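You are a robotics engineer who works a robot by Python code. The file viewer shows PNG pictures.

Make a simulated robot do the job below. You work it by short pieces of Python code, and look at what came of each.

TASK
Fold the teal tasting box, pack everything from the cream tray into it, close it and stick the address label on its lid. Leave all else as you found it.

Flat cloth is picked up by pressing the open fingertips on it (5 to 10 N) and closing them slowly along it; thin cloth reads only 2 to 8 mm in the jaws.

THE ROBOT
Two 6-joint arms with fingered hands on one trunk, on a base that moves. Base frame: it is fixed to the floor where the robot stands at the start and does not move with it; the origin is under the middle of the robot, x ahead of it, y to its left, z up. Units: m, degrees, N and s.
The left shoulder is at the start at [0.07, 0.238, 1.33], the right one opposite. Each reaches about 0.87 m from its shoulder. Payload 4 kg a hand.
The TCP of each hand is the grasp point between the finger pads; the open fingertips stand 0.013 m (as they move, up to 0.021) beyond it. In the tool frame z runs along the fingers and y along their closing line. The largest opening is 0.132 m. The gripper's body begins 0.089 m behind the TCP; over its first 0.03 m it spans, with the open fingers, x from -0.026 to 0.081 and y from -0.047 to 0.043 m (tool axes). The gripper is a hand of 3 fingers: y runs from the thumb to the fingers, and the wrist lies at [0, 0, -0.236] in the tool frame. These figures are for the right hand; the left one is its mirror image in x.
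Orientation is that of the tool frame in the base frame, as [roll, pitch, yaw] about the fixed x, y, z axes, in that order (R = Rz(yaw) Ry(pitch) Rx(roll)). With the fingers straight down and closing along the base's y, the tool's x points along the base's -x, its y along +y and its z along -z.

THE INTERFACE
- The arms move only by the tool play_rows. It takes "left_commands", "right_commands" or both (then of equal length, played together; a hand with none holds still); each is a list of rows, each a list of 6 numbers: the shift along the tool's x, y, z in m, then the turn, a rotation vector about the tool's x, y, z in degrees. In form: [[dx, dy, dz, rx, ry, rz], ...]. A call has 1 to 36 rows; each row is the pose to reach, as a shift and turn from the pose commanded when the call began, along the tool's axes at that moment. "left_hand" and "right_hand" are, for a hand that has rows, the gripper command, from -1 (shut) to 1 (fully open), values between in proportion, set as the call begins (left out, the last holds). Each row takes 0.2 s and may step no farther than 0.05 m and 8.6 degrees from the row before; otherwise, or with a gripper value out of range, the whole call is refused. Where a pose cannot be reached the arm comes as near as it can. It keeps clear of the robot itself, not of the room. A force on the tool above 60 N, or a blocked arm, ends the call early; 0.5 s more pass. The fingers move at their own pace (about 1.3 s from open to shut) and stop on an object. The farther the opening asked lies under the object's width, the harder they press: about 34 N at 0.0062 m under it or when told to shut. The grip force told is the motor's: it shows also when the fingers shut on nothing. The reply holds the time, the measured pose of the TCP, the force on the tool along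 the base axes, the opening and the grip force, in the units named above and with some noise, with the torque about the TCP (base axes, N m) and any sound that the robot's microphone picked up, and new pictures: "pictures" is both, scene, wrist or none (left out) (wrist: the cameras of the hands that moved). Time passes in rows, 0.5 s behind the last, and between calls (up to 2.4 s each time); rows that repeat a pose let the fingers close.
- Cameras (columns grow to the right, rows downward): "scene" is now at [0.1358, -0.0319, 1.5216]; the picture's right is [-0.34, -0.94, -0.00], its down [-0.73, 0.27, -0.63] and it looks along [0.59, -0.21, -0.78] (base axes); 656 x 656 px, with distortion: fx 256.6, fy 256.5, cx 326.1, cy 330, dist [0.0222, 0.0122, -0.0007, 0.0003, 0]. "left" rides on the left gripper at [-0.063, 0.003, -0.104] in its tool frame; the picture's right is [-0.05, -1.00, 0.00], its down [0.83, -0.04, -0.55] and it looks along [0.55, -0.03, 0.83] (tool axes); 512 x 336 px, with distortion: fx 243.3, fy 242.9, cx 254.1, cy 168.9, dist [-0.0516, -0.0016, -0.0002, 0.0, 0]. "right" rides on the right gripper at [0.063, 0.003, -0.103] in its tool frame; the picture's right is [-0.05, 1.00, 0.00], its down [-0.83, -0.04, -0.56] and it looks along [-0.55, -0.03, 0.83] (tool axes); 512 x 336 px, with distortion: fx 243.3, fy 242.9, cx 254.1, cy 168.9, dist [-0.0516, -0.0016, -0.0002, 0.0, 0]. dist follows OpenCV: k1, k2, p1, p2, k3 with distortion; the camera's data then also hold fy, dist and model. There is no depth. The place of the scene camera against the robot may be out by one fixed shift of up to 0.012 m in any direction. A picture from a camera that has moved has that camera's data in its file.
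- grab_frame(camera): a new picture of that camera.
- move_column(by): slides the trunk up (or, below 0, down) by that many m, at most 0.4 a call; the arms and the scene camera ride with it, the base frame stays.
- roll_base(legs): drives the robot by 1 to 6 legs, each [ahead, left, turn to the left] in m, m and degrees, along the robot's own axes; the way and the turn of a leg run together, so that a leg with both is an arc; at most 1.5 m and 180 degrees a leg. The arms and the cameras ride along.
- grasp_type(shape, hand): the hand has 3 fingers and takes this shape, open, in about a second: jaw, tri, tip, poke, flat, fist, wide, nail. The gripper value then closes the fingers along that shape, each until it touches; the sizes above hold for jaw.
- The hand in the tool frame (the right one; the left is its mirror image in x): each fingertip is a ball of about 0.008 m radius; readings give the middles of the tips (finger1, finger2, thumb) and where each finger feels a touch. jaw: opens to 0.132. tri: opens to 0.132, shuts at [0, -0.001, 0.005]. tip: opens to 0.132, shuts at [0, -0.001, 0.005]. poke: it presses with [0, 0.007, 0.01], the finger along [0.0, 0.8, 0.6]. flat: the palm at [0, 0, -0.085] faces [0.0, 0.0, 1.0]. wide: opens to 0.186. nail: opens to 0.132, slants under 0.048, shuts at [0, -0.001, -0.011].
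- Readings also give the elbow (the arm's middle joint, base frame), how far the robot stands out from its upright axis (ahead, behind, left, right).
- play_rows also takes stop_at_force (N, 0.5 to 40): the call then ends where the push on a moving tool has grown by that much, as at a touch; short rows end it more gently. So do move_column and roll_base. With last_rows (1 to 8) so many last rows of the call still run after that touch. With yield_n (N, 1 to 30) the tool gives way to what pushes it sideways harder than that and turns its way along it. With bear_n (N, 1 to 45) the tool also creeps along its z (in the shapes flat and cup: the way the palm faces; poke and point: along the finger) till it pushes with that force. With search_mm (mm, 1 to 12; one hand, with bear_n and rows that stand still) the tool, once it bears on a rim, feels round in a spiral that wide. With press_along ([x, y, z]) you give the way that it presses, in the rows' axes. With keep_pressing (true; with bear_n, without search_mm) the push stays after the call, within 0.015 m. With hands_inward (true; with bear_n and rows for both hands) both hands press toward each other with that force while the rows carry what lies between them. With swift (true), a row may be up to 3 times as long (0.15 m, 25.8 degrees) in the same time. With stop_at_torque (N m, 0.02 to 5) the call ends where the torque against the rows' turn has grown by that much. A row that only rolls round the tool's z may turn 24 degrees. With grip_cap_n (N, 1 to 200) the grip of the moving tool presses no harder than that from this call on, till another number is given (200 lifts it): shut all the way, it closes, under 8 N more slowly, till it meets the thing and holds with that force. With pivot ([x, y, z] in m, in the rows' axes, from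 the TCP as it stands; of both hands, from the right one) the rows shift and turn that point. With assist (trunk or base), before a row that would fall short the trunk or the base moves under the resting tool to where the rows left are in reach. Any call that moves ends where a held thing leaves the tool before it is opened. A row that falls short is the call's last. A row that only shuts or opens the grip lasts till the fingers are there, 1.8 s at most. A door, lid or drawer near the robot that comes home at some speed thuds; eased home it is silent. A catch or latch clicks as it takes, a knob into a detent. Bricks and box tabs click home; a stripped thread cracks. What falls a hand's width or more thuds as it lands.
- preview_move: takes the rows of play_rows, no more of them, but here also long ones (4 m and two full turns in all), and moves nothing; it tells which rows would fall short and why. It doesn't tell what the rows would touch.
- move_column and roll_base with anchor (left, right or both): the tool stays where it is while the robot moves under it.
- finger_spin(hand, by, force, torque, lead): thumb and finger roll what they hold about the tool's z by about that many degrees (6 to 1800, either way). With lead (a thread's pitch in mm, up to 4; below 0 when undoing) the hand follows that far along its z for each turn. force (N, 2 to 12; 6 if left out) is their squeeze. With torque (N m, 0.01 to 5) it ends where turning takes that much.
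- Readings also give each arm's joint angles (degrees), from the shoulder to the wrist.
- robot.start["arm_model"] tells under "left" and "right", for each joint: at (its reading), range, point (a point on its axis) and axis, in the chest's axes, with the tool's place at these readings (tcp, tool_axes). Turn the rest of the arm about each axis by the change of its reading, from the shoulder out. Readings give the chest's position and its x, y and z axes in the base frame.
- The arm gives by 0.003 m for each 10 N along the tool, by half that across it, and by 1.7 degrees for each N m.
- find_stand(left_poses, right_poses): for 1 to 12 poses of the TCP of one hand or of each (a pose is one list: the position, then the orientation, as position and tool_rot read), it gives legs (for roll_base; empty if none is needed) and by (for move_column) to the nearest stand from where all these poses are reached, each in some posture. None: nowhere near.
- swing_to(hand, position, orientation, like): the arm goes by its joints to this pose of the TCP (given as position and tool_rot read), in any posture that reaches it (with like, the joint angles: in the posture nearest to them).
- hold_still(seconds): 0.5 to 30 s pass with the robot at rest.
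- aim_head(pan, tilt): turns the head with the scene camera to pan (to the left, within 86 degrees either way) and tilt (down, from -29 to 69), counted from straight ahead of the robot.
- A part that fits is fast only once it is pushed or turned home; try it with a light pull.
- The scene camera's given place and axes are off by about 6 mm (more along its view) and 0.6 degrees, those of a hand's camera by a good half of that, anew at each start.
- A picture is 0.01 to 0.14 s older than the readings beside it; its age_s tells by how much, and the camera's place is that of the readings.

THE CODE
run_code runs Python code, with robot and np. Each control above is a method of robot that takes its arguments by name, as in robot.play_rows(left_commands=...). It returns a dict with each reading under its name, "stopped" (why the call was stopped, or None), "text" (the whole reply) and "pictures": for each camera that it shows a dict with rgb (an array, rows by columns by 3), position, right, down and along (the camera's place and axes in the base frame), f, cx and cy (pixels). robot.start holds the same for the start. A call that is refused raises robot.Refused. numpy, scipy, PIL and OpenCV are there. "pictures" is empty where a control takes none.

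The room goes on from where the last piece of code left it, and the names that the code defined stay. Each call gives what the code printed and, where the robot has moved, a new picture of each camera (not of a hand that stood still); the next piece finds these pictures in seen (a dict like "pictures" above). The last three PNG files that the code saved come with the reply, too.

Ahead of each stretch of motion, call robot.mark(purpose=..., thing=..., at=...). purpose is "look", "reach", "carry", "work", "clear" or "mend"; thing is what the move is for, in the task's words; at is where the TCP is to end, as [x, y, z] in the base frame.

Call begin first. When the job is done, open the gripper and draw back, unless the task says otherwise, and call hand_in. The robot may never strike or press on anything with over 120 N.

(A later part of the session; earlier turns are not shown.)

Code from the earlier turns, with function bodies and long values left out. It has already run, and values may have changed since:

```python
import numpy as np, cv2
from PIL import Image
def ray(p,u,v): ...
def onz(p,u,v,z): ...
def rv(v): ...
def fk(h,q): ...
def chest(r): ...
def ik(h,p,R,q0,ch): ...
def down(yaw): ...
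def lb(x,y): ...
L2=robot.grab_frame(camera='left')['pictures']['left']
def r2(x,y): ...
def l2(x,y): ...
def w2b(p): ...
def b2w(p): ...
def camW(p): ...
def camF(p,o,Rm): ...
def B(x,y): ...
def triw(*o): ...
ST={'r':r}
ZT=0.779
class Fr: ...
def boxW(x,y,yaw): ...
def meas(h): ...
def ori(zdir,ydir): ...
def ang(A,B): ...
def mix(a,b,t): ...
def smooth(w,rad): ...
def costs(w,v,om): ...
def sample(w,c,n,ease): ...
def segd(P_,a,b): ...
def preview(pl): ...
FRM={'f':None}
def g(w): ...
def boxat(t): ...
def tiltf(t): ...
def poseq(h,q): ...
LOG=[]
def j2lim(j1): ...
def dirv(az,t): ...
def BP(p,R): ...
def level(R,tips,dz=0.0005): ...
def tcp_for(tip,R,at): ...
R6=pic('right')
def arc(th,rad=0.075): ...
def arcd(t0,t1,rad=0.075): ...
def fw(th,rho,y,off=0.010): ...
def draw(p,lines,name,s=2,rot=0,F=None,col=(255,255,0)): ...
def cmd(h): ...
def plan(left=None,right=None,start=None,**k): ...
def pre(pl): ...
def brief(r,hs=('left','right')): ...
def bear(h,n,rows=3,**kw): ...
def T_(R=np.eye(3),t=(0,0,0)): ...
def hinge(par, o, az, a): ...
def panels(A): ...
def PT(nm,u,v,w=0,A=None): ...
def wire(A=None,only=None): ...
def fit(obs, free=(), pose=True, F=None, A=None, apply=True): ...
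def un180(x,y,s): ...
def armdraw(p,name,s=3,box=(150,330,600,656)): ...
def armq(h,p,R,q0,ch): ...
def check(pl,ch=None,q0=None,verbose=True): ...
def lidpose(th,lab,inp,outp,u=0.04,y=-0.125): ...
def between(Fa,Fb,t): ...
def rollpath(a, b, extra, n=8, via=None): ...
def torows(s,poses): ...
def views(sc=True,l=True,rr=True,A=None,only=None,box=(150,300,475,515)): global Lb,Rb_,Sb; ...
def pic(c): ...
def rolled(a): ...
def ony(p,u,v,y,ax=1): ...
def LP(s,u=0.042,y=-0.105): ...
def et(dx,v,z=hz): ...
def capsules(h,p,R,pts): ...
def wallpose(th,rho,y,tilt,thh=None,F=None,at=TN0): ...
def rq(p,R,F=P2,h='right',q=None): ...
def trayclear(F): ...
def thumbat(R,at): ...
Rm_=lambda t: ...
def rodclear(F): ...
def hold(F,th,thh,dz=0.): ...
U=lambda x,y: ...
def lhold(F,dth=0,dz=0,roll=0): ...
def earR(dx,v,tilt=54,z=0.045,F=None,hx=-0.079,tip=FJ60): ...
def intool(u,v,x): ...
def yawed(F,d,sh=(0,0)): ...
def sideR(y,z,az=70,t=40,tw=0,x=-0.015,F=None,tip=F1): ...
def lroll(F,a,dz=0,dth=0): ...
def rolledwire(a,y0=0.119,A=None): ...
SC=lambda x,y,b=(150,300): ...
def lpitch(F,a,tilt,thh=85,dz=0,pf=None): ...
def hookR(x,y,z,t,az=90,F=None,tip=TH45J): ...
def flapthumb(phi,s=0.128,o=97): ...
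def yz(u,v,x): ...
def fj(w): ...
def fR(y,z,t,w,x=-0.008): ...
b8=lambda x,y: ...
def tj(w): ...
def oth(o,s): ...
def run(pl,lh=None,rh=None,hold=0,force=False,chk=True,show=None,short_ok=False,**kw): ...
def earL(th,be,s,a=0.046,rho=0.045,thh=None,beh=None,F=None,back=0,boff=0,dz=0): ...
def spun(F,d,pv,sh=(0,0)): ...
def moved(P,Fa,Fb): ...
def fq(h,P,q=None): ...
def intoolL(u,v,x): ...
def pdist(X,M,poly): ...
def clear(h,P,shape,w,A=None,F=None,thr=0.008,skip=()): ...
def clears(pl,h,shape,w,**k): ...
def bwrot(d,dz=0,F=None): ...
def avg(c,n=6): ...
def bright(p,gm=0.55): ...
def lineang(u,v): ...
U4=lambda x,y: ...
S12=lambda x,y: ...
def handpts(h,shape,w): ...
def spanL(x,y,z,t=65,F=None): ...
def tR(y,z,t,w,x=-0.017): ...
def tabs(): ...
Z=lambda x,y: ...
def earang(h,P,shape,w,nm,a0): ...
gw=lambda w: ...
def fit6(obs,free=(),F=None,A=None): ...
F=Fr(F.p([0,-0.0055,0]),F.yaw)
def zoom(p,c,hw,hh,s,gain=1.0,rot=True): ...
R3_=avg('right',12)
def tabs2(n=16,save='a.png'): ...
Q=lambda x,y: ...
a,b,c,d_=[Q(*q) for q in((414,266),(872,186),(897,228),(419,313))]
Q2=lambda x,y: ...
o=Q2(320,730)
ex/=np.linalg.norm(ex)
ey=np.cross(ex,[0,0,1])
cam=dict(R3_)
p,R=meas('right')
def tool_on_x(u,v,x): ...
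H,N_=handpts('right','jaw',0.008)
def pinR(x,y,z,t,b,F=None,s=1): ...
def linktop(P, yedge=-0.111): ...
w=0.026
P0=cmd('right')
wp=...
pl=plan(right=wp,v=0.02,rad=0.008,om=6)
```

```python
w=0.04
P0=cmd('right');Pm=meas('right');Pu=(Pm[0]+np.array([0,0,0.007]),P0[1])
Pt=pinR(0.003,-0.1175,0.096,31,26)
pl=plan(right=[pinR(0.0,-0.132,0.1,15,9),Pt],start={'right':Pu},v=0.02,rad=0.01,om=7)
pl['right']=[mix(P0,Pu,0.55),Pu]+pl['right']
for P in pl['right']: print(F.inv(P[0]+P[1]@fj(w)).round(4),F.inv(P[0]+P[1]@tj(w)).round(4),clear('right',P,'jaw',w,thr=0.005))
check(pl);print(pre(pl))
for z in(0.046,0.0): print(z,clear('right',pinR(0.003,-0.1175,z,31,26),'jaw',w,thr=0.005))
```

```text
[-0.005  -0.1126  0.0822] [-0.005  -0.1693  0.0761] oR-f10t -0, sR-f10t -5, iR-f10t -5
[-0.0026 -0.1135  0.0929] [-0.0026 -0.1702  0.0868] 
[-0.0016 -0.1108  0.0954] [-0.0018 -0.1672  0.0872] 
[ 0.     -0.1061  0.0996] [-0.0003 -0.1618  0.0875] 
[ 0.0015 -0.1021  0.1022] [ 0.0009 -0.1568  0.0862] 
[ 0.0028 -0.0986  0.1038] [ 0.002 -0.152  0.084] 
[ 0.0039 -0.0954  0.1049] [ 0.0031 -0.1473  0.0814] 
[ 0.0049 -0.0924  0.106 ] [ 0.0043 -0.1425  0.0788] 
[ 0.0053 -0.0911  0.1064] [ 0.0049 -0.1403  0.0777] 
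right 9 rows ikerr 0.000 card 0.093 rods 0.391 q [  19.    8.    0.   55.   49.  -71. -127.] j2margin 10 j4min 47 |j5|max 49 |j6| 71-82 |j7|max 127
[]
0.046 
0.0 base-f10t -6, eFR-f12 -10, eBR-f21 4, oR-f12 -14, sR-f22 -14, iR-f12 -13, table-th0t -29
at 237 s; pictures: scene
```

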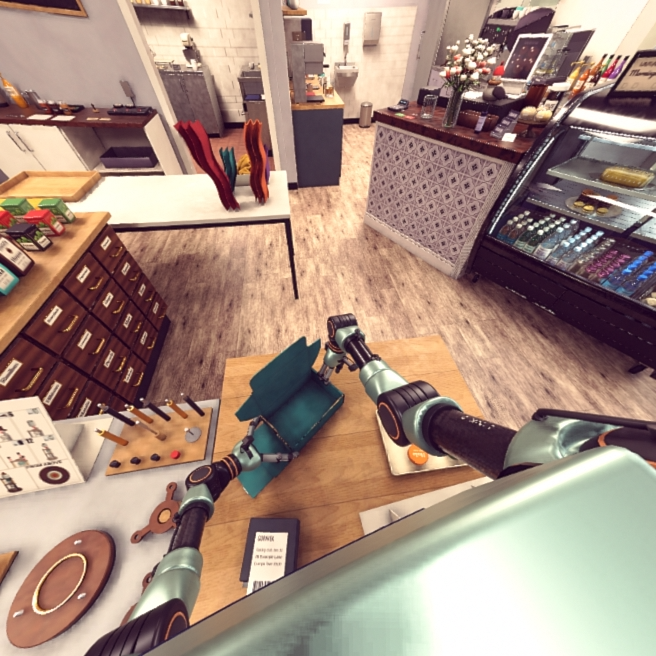

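```python
c0=chest(ST['r']);c1=(c0[0]+np.array([0,0,-0.05]),c0[1])
cc=check({'right':[pinR(0.003,-0.1175,z,31,26) for z in(0.046,0.02,0.0)],'left':[cmd('left')]},ch=c1,q0={'right':[19,8,0,55,49,-71,-127]})
assert cc['right_card']>0.025
robot.mark(purpose='mend',thing='right double wall of the tasting box',at=pinR(0.003,-0.1175,0.046,31,26)[0].tolist())
r=run(pl,show=('left','right'))
assert 'right_touch' not in r
r=robot.move_column(by=-0.05,anchor='left');ST['r']=r;LOG.append(r['text']);brief(r);print(r['chest position'])
Rb_=avg('right',4);draw(Rb_,wire(only=('fw','bw','oR','sR','iR')),'b.png',2,180)
tabs2(8)
```

```text
right 3 rows ikerr 0.000 card 0.066 rods 0.391 q [  26.    7.    0.   35.   52.  -62. -138.] j2margin 17 j4min 35 |j5|max 52 |j6| 62-71 |j7|max 138
left 1 rows ikerr 0.000 card 0.312 rods 0.200 q [ -5.  -2.   0.  68.  75. -56. -16.] j2margin 8 j4min 68 |j5|max 75 |j6| 56-56 |j7|max 16
left p [0.0007 0.1067 0.0408] F [-0.5 -0.2  2.9] w 0.1556 g 8.9 tips [[0.0817, 0.1016, 0.052], [0.0806, 0.1109, 0.0297], [-0.0873, 0.112, 0.0427]]
   touch [[0.0719, 0.1142, 0.0582], [0.0739, 0.1139, 0.0317], [-0.081, 0.1122, 0.0438]]
right p [ 0.0037 -0.118   0.0955] F [-0.6  0.3 -0.5] w 0.0411 g 0.1 tips [[-0.0059, -0.0885, 0.1013], [0.0168, -0.0945, 0.1112], [0.0049, -0.1409, 0.0773]]
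   stops so far : 1, the hardest at 61 N
left p [0.0008 0.107  0.0408] F [0.9 0.  2.6] w 0.1555 g 9.3 tips [[0.0819, 0.1019, 0.052], [0.0806, 0.1092, 0.0295], [-0.0872, 0.1123, 0.0428]]
   touch [[0.0732, 0.1137, 0.0569], [0.0744, 0.1143, 0.0319], [-0.0815, 0.112, 0.0433]]
right p [ 0.004  -0.117   0.0452] F [-0.4 -0.3  0.5] w 0.0411 g 0.1 tips [[-0.0056, -0.0875, 0.051], [0.017, -0.0934, 0.0609], [0.0052, -0.1399, 0.027]]
   stops so far : 1, the hardest at 61 N
[0.5093, -0.3367, 1.4105]
228 R [ 8  8 11 19 14 10 10 11 11 11 12 12 13 14 15]  G [ 1  1  2  6  4  3  4  5  6  7  8 11 14 16 21]
286 R [13 14 13 14 13 17 40 62 38 29 27 25 24 23 24]  G [22 21 20 19 17 18 38 62 48 48 54 56 57 58 62]
294 R [ 14  14  14  15  14  17  50 104  59  30  26  25  24  23  22]  G [26 25 24 23 20 19 47 97 63 43 47 50 50 51 53]
302 R [14 14 14 14 14 14 22 60 89 45 26 25 24 22 22]  G [26 25 23 21 20 18 23 57 86 50 39 43 45 44 44]
306 R [14 15 15 14 14 14 17 31 51 31 22 22 21 20 21]  G [24 24 22 20 18 17 18 31 50 33 28 31 33 33 35]
315 R [14 13 13 13 13 14 14 13 14 14 14 15 15 17 17]  G [19 18 18 16 16 15 14 11 11 10 11 12 13 16 17]
at 241 s; pictures: scene, right, b.png, a.png
```

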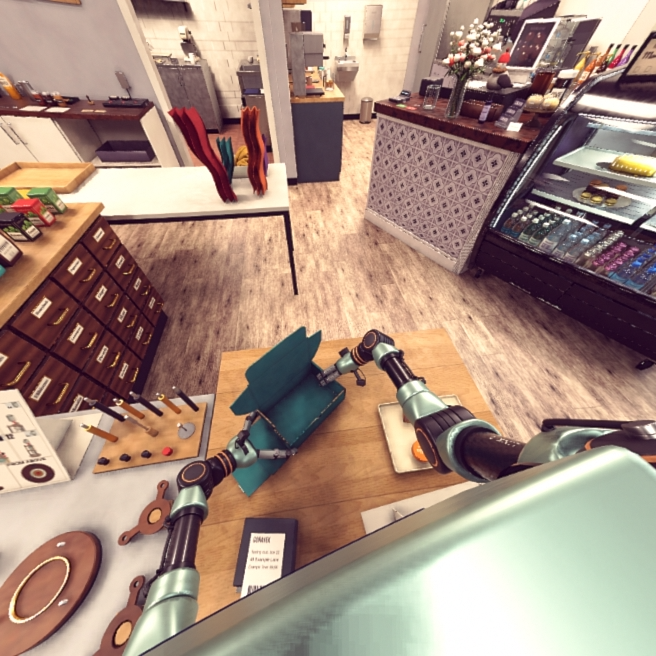

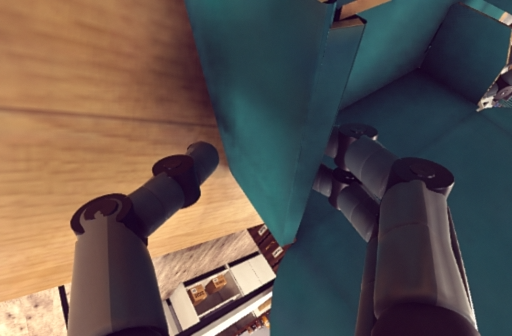

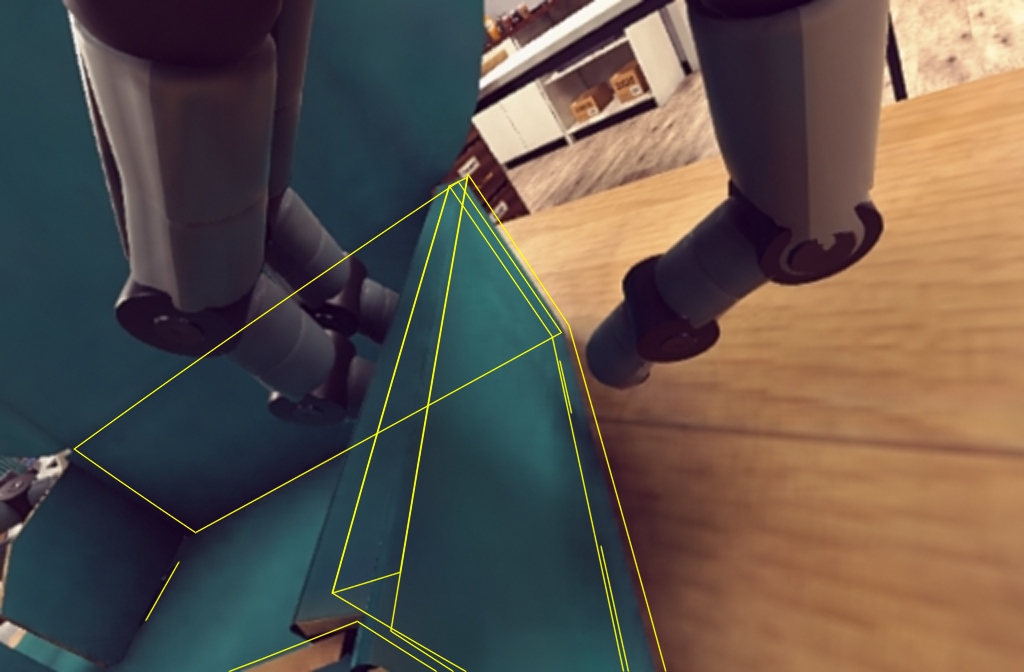

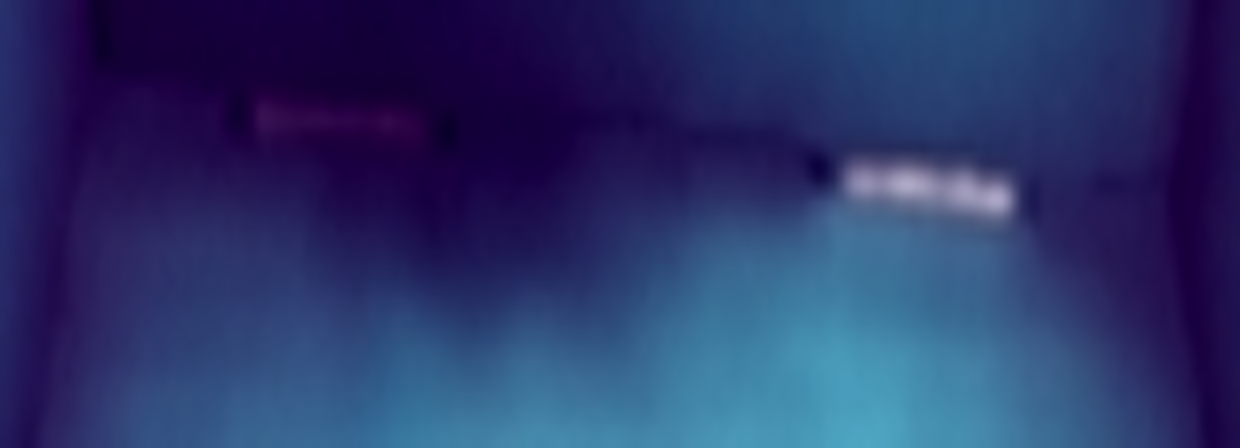

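```python
P1=pinR(0.003,-0.1165,0.04,31,26)
robot.mark(purpose='work',thing='tabs of the right inner wall',at=P1[0].tolist())
P0=cmd('right')
r=run({'right':[mix(P0,P1,0.5),P1,P1,P1,P1]},rh=-1,grip_cap_n=28,show=('left','right'),force=True)
Rb_=avg('right',4);draw(Rb_,wire(only=('fw','bw','oR','sR','iR')),'b.png',2,180)
tabs2(8)
```

```text
left p [0.0007 0.107  0.0407] Fmean [-0.44 -0.28  2.98] w 0.1555 g 9.2 tips [[0.0818, 0.102, 0.0519], [0.081, 0.1109, 0.0297], [-0.0873, 0.1123, 0.0426]]
   touch [[0.0725, 0.1139, 0.0571], [0.074, 0.1138, 0.0323], [-0.081, 0.1122, 0.0446]]
right p [ 0.0014 -0.118   0.0392] Fmean [-0.29  0.32  0.07] w 0.0122 g 0.1 tips [[-0.0072, -0.1042, 0.0357], [0.0141, -0.1063, 0.0468], [0.0025, -0.1307, 0.0269]]
   touch [None, [0.0142, -0.1128, 0.0464], [0.003, -0.1227, 0.0275]]
   stops so far : 1, the hardest at 61 N
228 R [ 8  8 10 15 13 12 12 12 13 13 14 14 16 16 17]  G [ 1  1  2  4  4  5  7  8 10 12 15 18 22 25 29]
286 R [13 14 13 13 14 17 43 67 40 28 25 24 23 21 22]  G [21 21 19 18 16 17 40 65 47 45 49 51 52 52 55]
294 R [13 14 14 14 14 15 37 78 56 32 26 25 23 22 21]  G [23 23 22 21 18 17 35 74 59 44 46 48 49 50 50]
302 R [ 14  14  14  14  14  14  20  57 100  47  24  22  22  21  20]  G [25 24 23 21 19 18 22 54 95 50 34 37 40 40 41]
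306 R [14 14 14 13 14 14 16 28 45 29 22 21 21 21 20]  G [23 23 21 19 18 18 19 29 45 31 28 31 32 33 34]
315 R [13 14 13 13 13 12 12 11 13 14 14 14 14 15 16]  G [19 18 18 16 15 13 11  9 10 11 11 11 12 15 17]
at 242 s; pictures: scene, right, b.png, a.png
```

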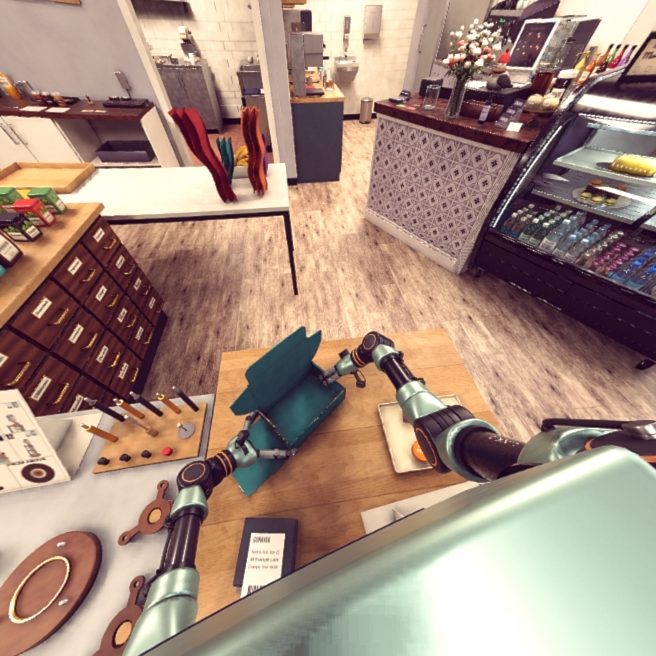

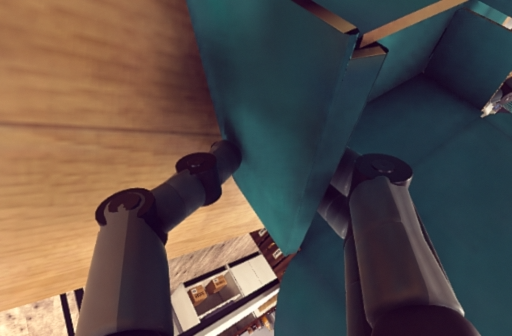

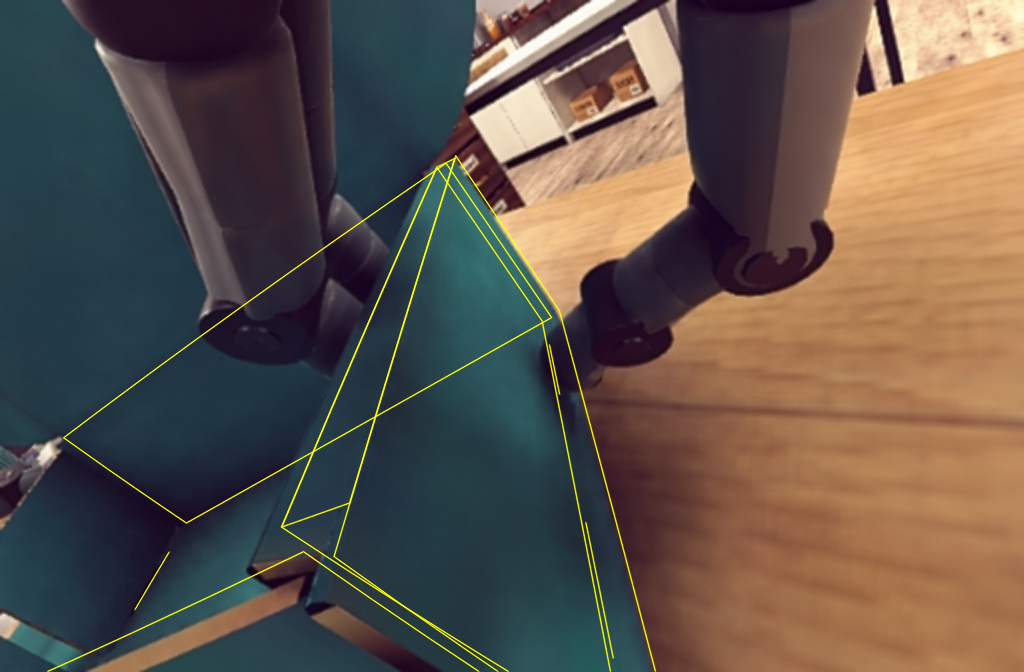

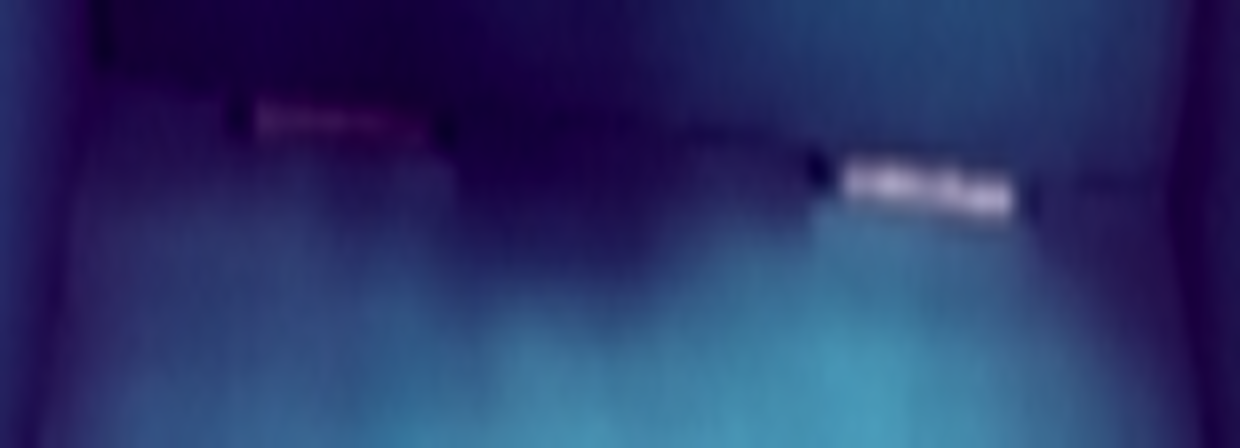

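```python
Rb_=avg('right',12);zoom(Rb_,(365,45),60,45,10,1.9).save('b.png');Rend0=Rb_
print(F.inv(Rb_['position']))
for nm,q in(('spine inner end',(250,568)),('spine outer end',(312,565)),('outer wall top corner',(310,605)),('fw top corner',(303,580))):
    o,d=ray(Rb_,*U(*q));o=F.inv(o);d=F.R.T@d
    print(nm,[(o+d*(x-o[0])/d[0]).round(4).tolist() for x in(-0.073,-0.078)])
```

```text
[-0.1007 -0.1466  0.0977]
spine inner end [[-0.073, -0.1053, 0.0755], [-0.078, -0.1127, 0.0795]]
spine outer end [[-0.073, -0.1104, 0.0726], [-0.078, -0.1169, 0.0772]]
outer wall top corner [[-0.073, -0.1055, 0.068], [-0.078, -0.1129, 0.0734]]
fw top corner [[-0.073, -0.108, 0.0714], [-0.078, -0.115, 0.0762]]
at 242 s; pictures: b.png
```

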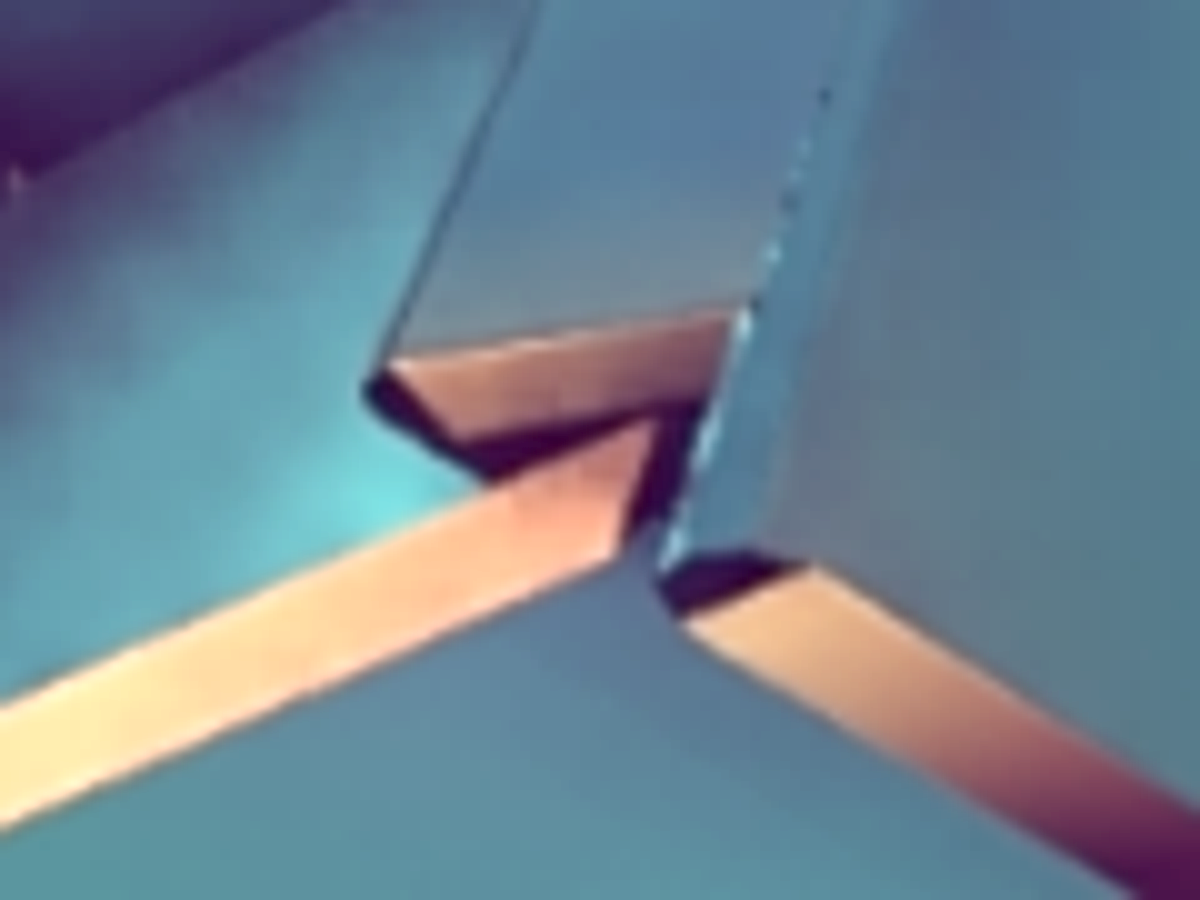

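```python
def endpt(p,x,y,X,c=(365,45),hw=60,hh=45,s=10):
    o,d=ray(p,c[0]+hw-.5-(x+.5)/s,c[1]+hh-.5-(y+.5)/s);F=FRM['f'];o=F.inv(o);d=F.R.T@d;return (o+d*(X-o[0])/d[0])
def slope(p,a,b,X=-0.076):
    A_,B_=endpt(p,*a,X),endpt(p,*b,X);v=A_-B_;return round(np.degrees(np.arctan2(v[2],v[1])),1),round(np.linalg.norm(v)*1000,2),(A_*1000).round(1)[1:],(B_*1000).round(1)[1:]
print('spine top',slope(Rb_,(388,365),(745,305)));print('spine under',slope(Rb_,(462,443),(712,398)))
print('fw top inner edge',slope(Rb_,(0,715),(655,415),-0.0777));print('fw top outer edge',slope(Rb_,(0,828),(618,550),-0.0805))
print('outer wall inner face',slope(Rb_,(685,620),(1130,900),-0.082));print('outer wall outer face',slope(Rb_,(815,565),(1199,808),-0.082))
print('inner wall edge',slope(Rb_,(362,395),(490,482)))
```

```text
spine top (np.float64(19.3), np.float64(6.35), array([-110.2,   78.1]), array([-116.2,   76. ]))
spine under (np.float64(17.9), np.float64(4.64), array([-109.5,   75.9]), array([-113.9,   74.5]))
fw top inner edge (np.float64(-0.2), np.float64(16.38), array([-98.8,  76.2]), array([-115.1,   76.3]))
fw top outer edge (np.float64(-1.0), np.float64(14.64), array([-101.5,   76.6]), array([-116.1,   76.8]))
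outer wall inner face (np.float64(91.2), np.float64(9.72), array([-117.9,   76.6]), array([-117.7,   66.9]))
outer wall outer face (np.float64(89.5), np.float64(8.07), array([-120.3,   76.6]), array([-120.4,   68.6]))
inner wall edge (np.float64(92.2), np.float64(2.92), array([-109.2,   77.8]), array([-109.1,   74.9]))
at 242 s; pictures: none, as the robot has not moved
```

```python
P0=cmd('right')
d=F.R@np.array([-0.15,0.0,-1.0])
pl={'right':[P0,P0]+[(P0[0]+d*s,P0[1]) for s in(0.004,0.009,0.014,0.019,0.023,0.026,0.028,0.028)]}
r=run(pl,stop_at_force=40,show=('left','right'),force=True)
Rb_=avg('right',8);Image.fromarray((np.clip(Rb_['rgb']/255.*1.6,0,1)**0.85*255).astype(np.uint8)).rotate(180).resize((1024,672),Image.BICUBIC).save('b.png')
tabs2(8)
```

```text
left p [0.0007 0.1066 0.0401] F [ 1.6 -3.3  1.7] w 0.1563 g 9.4 tips [[0.0818, 0.1015, 0.0513], [0.081, 0.1104, 0.0291], [-0.0874, 0.1113, 0.041]]
   touch [[0.0735, 0.1136, 0.057], [0.0744, 0.1126, 0.0316], [-0.0796, 0.1119, 0.0439]]
right p [ 0.0042 -0.1201  0.0277] F [ 0.3 -1.9 35. ] w 0.0149 g 28.2 tips [[-0.0043, -0.1064, 0.0239], [0.0173, -0.1069, 0.0363], [0.0033, -0.1267, 0.0259]]
   touch [[-0.029, -0.1132, 0.0769], [0.0168, -0.1105, 0.0368], [0.003, -0.1208, 0.0222]]
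   stops so far : 1, the hardest at 61 N
228 R [ 7  7  7 11 18 11  9 11 10 10 11 12 13 14 15]  G [ 2  1  1  3  7  4  4  6  7  8 10 12 15 20 24]
286 R [12 12 12 12 13 15 42 80 43 23 24 24 21 21 20]  G [18 17 16 16 15 16 38 71 42 30 40 47 47 50 50]
294 R [12 12 12 12 13 13 24 70 92 41 24 23 23 21 20]  G [20 18 16 15 16 16 27 70 91 46 35 42 44 43 44]
302 R [12 12 12 12 12 12 15 40 74 41 18 18 19 19 19]  G [18 16 15 14 14 13 15 36 64 34 17 21 27 30 34]
306 R [11 12 12 12 12 12 13 15 15 11 13 17 18 18 18]  G [16 15 13 12 12 12 12 13 11  8 10 17 21 24 26]
315 R [11 11 11 11 11 12 11 10 10 10 11 12 12 13 14]  G [14 13 12 11 10 11  9  7  6  6  7  8  8 11 13]
at 245 s; pictures: scene, right, b.png, a.png
```

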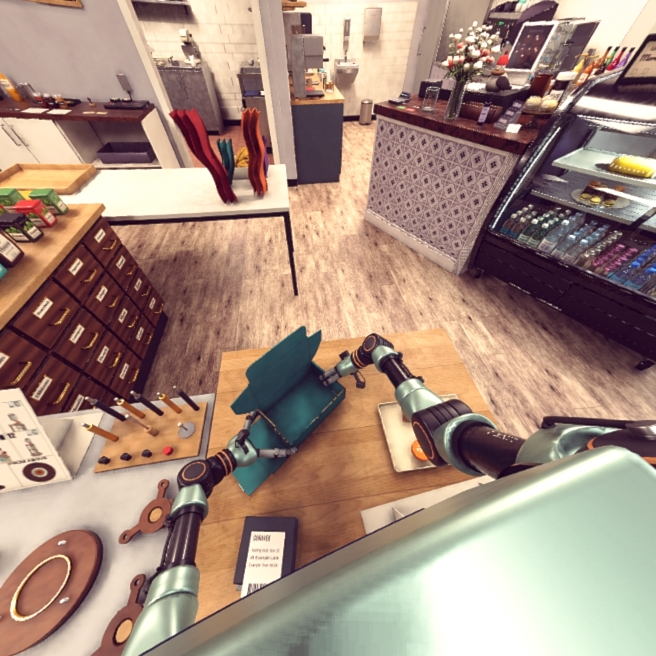

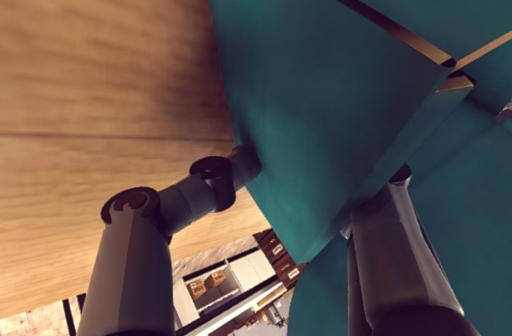

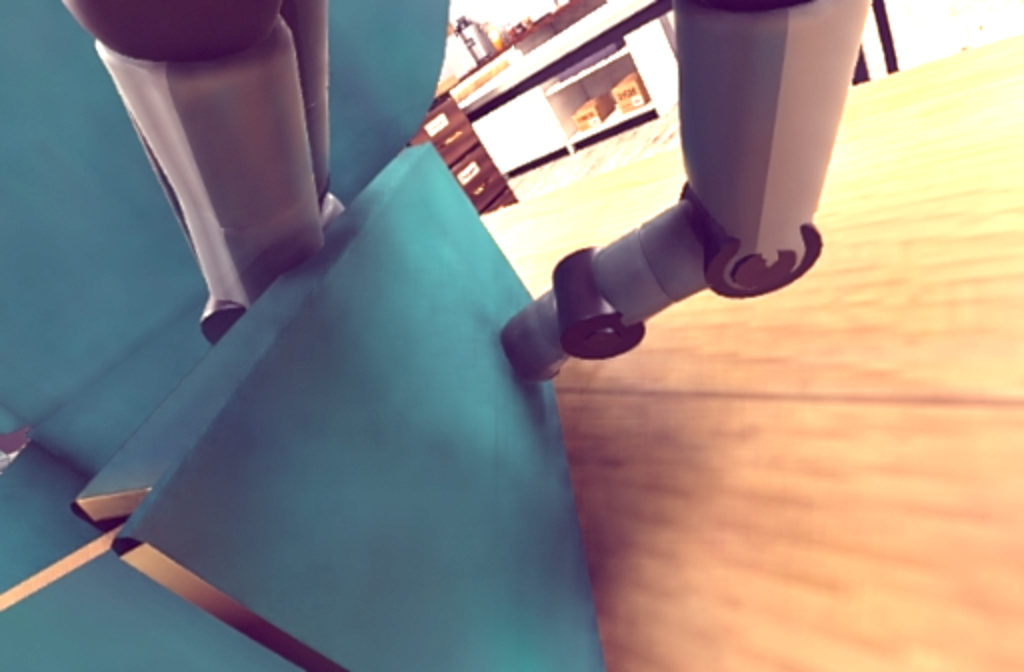

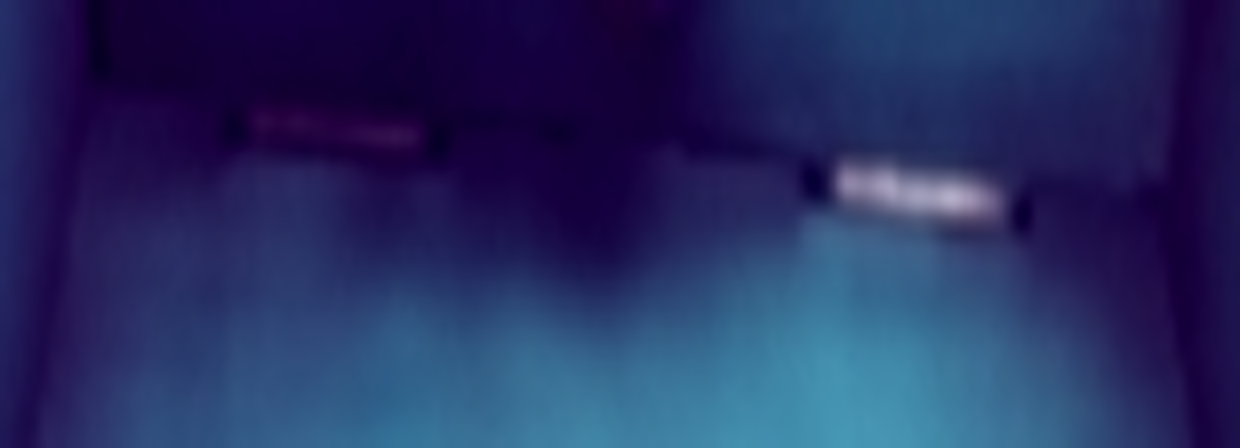

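```python
zoom(Rb_,(452,75),60,45,10,1.9).save('c.png')
P0=cmd('right');print(F.inv(P0[0]))
pl={'right':[(P0[0]+d*s,P0[1]) for s in(0.002,0.004,0.006,0.007,0.007,0.007)]}
r=run(pl,stop_at_force=16,show=('left','right'),force=True)
Rb_=avg('right',8);zoom(Rb_,(452,85),60,45,10,1.9).save('b.png')
tabs2(8)
```

```text
[-0.0012 -0.1165  0.012 ]
left p [-0.0007  0.107   0.043 ] Fmean [ 2.39 -3.35  2.29] w 0.1558 g 9.2 tips [[0.0804, 0.1018, 0.0543], [0.0797, 0.1107, 0.0321], [-0.0885, 0.1113, 0.0448]]
   touch [[0.0722, 0.1136, 0.0594], [0.0721, 0.1135, 0.0341], [-0.0817, 0.1118, 0.0457]]
right p [ 0.0041 -0.1223  0.0271] Fmean [-2.36 -0.47 47.84] w 0.0161 g 28.1 tips [[-0.0046, -0.108, 0.0244], [0.0164, -0.1077, 0.0366], [0.003, -0.1284, 0.0267]]
   touch [[-0.0301, -0.115, 0.0784], [0.0173, -0.1123, 0.0365], [0.0026, -0.1221, 0.023]]
   stops so far : 1, the hardest at 61 N
228 R [ 7  7  6  7  7  9 13 10  9 11 11 11 11 12 13]  G [ 2  2  1  1  1  2  4  4  4  6  7  8 10 12 16]
286 R [11 12 12 11 12 12 12 18 57 99 39 19 21 20 19]  G [20 20 19 17 17 15 14 19 52 88 37 24 32 34 38]
294 R [13 13 13 12 12 11 12 13 35 87 55 19 18 20 19]  G [24 23 22 20 18 16 15 15 34 80 49 19 23 31 34]
302 R [12 12 12 12 12 12 12 11 14 32 48 23 16 17 17]  G [22 21 20 18 17 15 14 11 12 25 38 18 15 19 22]
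306 R [12 12 11 12 12 12 12 12 11 11  7  6 11 15 16]  G [21 21 19 18 17 16 14 12 10  8  5  4  9 14 17]
315 R [12 12 12 12 11 12 12 11 12 11 10 10 11 12 12]  G [16 15 15 14 13 13 12 11 11  9  6  6  6  7  8]
at 246 s; pictures: scene, c.png, b.png, a.png
```

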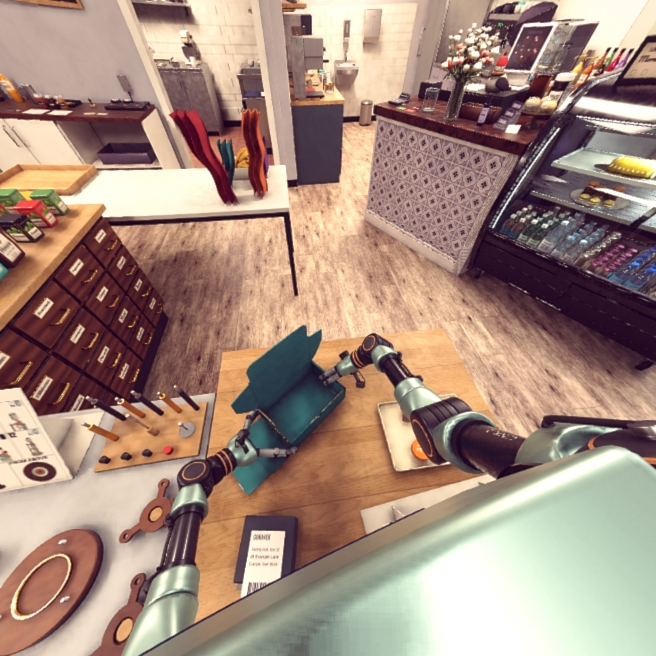

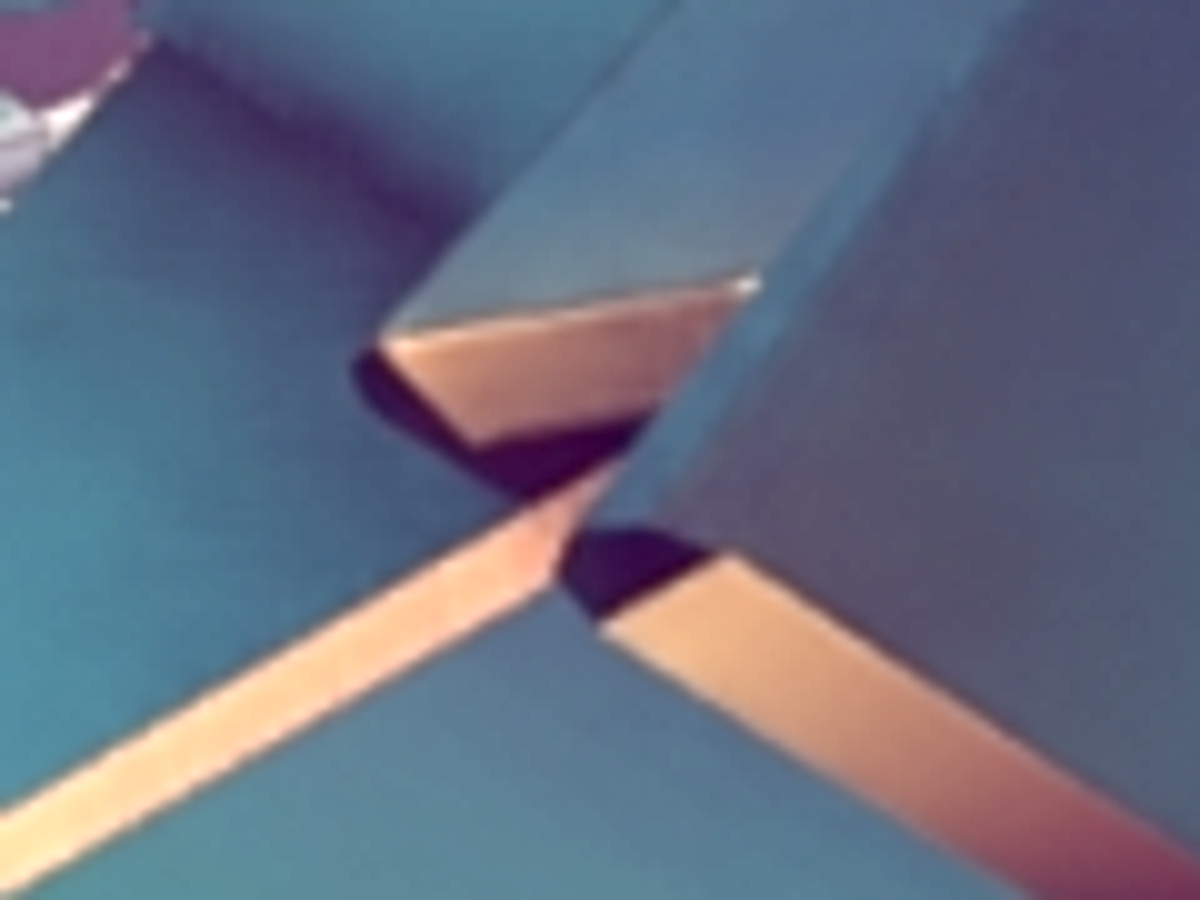

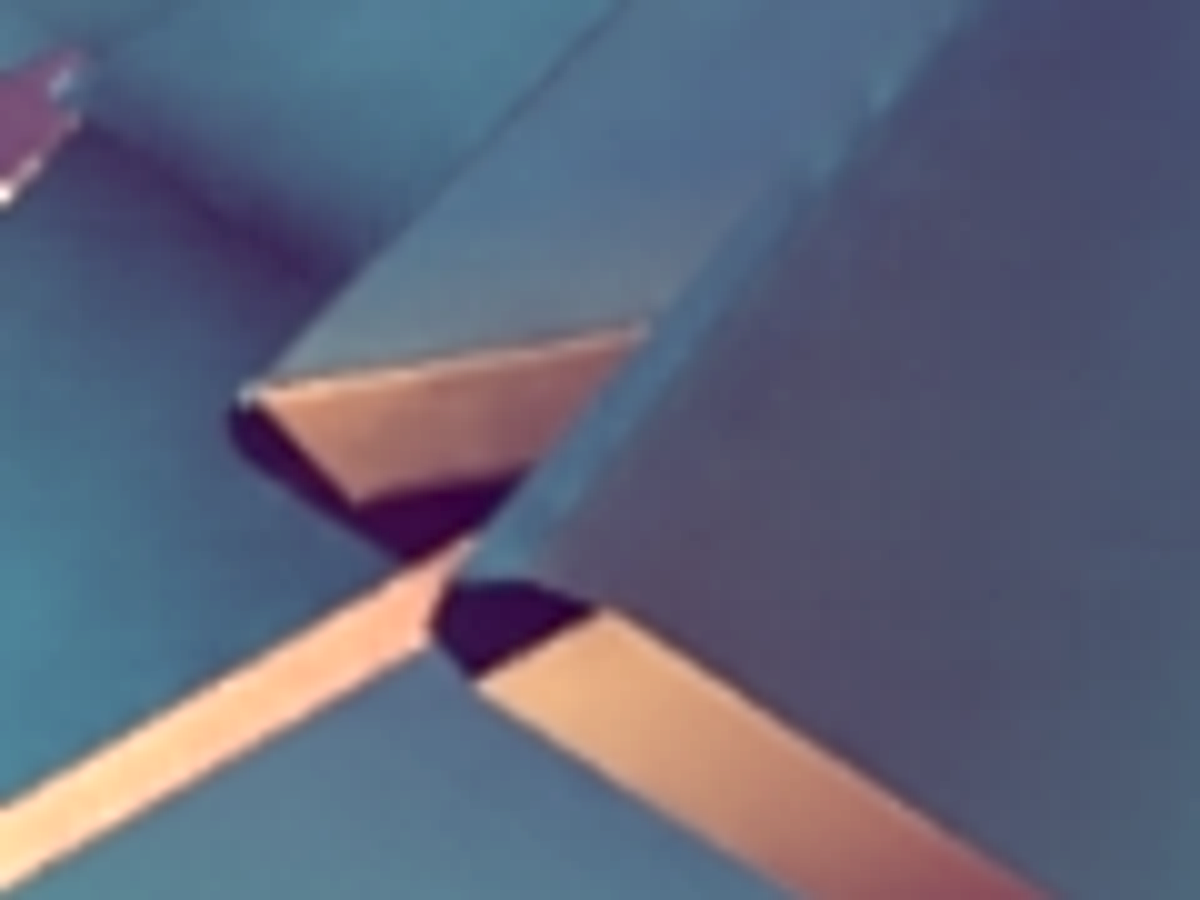

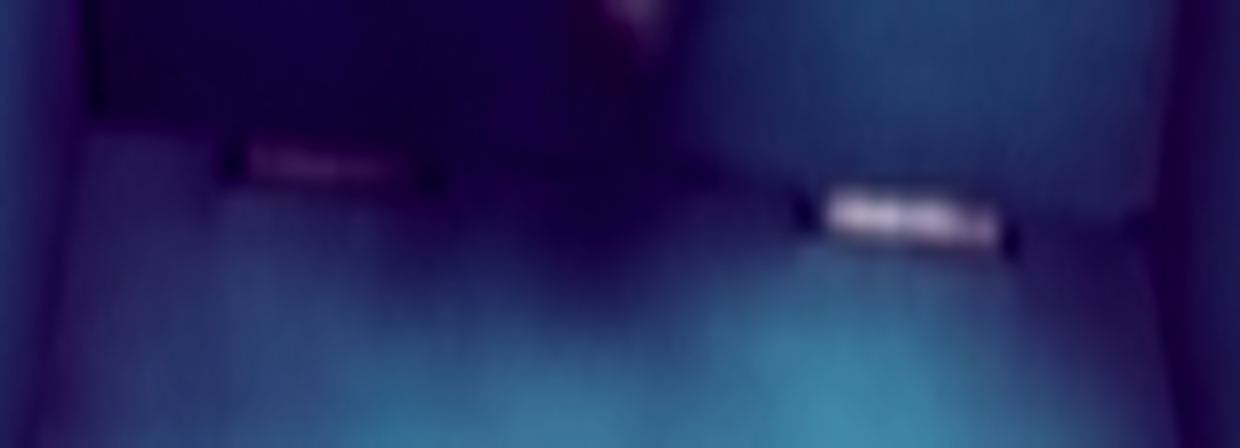

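```python
def slope2(p,a,b,c,X=-0.078):
    A_,B_=endpt(p,*a,X,c=c),endpt(p,*b,X,c=c);v=A_-B_;return round(np.degrees(np.arctan2(v[2],v[1])),1)
print('spine',slope2(Rb_,(245,393),(650,328),(452,85)),'fw',slope2(Rb_,(0,808),(480,535),(452,85)))
P0=cmd('right')
pl={'right':[(P0[0]+d*s,P0[1]) for s in(0,0,0.001,0.002,0.003,0.003,0.003)]}
r=run(pl,grip_cap_n=17,show=('left','right'),force=True)
Rb_=avg('right',8);zoom(Rb_,(452,85),60,45,10,1.9).save('b.png')
tabs2(8)
```

```text
spine 20.3 fw 1.1
left p [-0.0011  0.1073  0.0432] Fmean [ 1.17 -3.73  2.36] w 0.1559 g 9.0 tips [[0.08, 0.1021, 0.0545], [0.0793, 0.111, 0.0323], [-0.0888, 0.1116, 0.045]]
   touch [[0.0724, 0.112, 0.0589], [0.0723, 0.1134, 0.0346], [-0.0818, 0.1112, 0.0449]]
right p [ 0.0049 -0.12    0.0241] Fmean [-1.1  -0.48 47.83] w 0.0157 g 16.5 tips [[-0.0037, -0.1049, 0.0223], [0.0184, -0.1048, 0.0328], [0.0035, -0.1254, 0.0223]]
   touch [[-0.0298, -0.113, 0.0787], [0.0179, -0.1108, 0.033], [0.0041, -0.1193, 0.0194]]
   stops so far : 1, the hardest at 61 N
228 R [ 8  7  8  8  8  9 12 11  9 10 11 11 12 12 14]  G [ 2  1  1  1  1  1  3  3  3  4  6  7  9 11 15]
286 R [ 13  13  13  13  13  13  14  15  47 103  46  19  20  20  21]  G [23 21 21 20 18 17 17 16 42 91 41 19 26 30 36]
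294 R [ 15  15  14  13  13  14  14  14  39 104  77  23  18  21  21]  G [26 26 24 21 20 20 19 17 39 95 68 20 20 28 33]
302 R [14 14 13 13 14 14 14 13 16 39 68 34 17 17 18]  G [23 23 22 20 19 18 17 14 14 31 53 25 13 17 21]
306 R [14 13 13 14 13 13 14 13 14 11  9  8 12 14 16]  G [23 22 22 21 18 16 16 14 12  9  5  4  8 12 15]
315 R [13 13 13 13 12 12 13 13 13 13 12 12 13 13 14]  G [17 16 15 14 12 12 12 11 11 10  8  8  9  9  9]
at 247 s; pictures: scene, b.png, a.png
```

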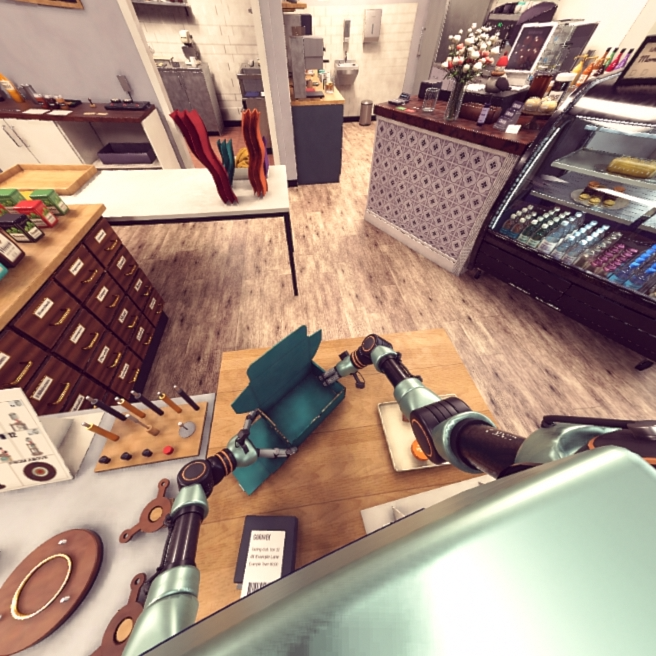

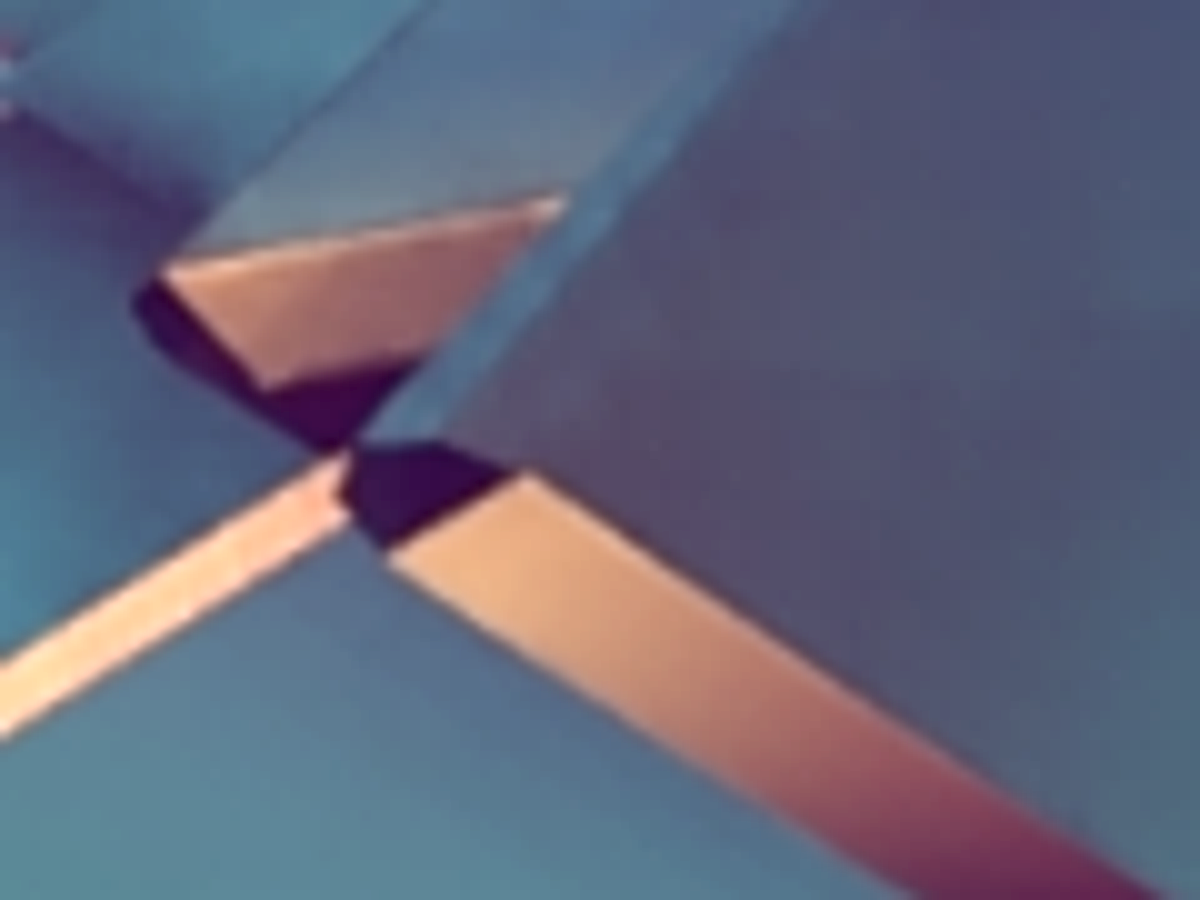

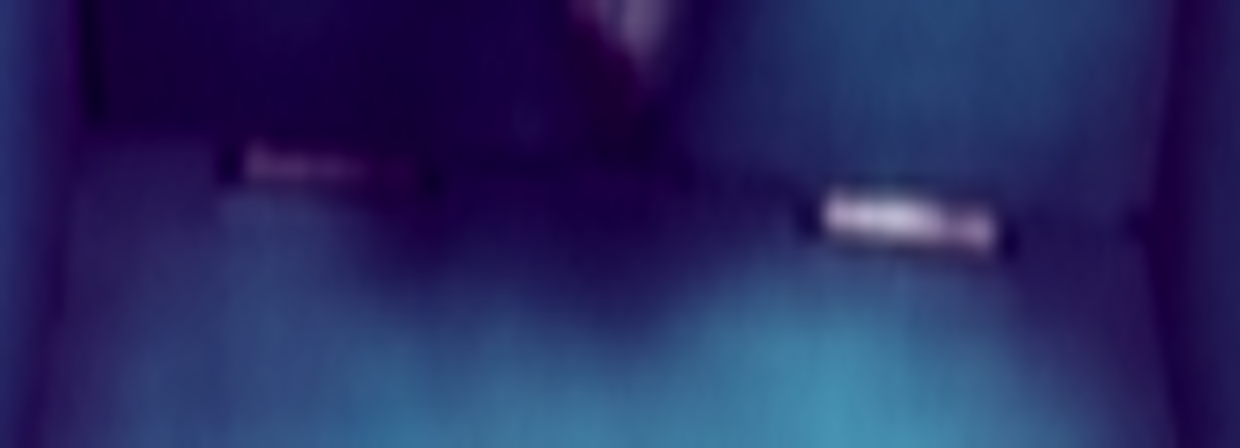

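```python
La=avg('left',12)
a=zoom(La,(440,135),40,30,12,1.6);b=zoom(La,(80,115),40,30,12,1.6)
im=Image.new('RGB',(a.width,a.height*2+10));im.paste(a,(0,0));im.paste(b,(0,a.height+10));im.save('a.png')
Image.fromarray(La['rgb']).rotate(180).resize((1536,1008),Image.BICUBIC).save('b.png')
```

```text
at 247 s; pictures: a.png, b.png
```

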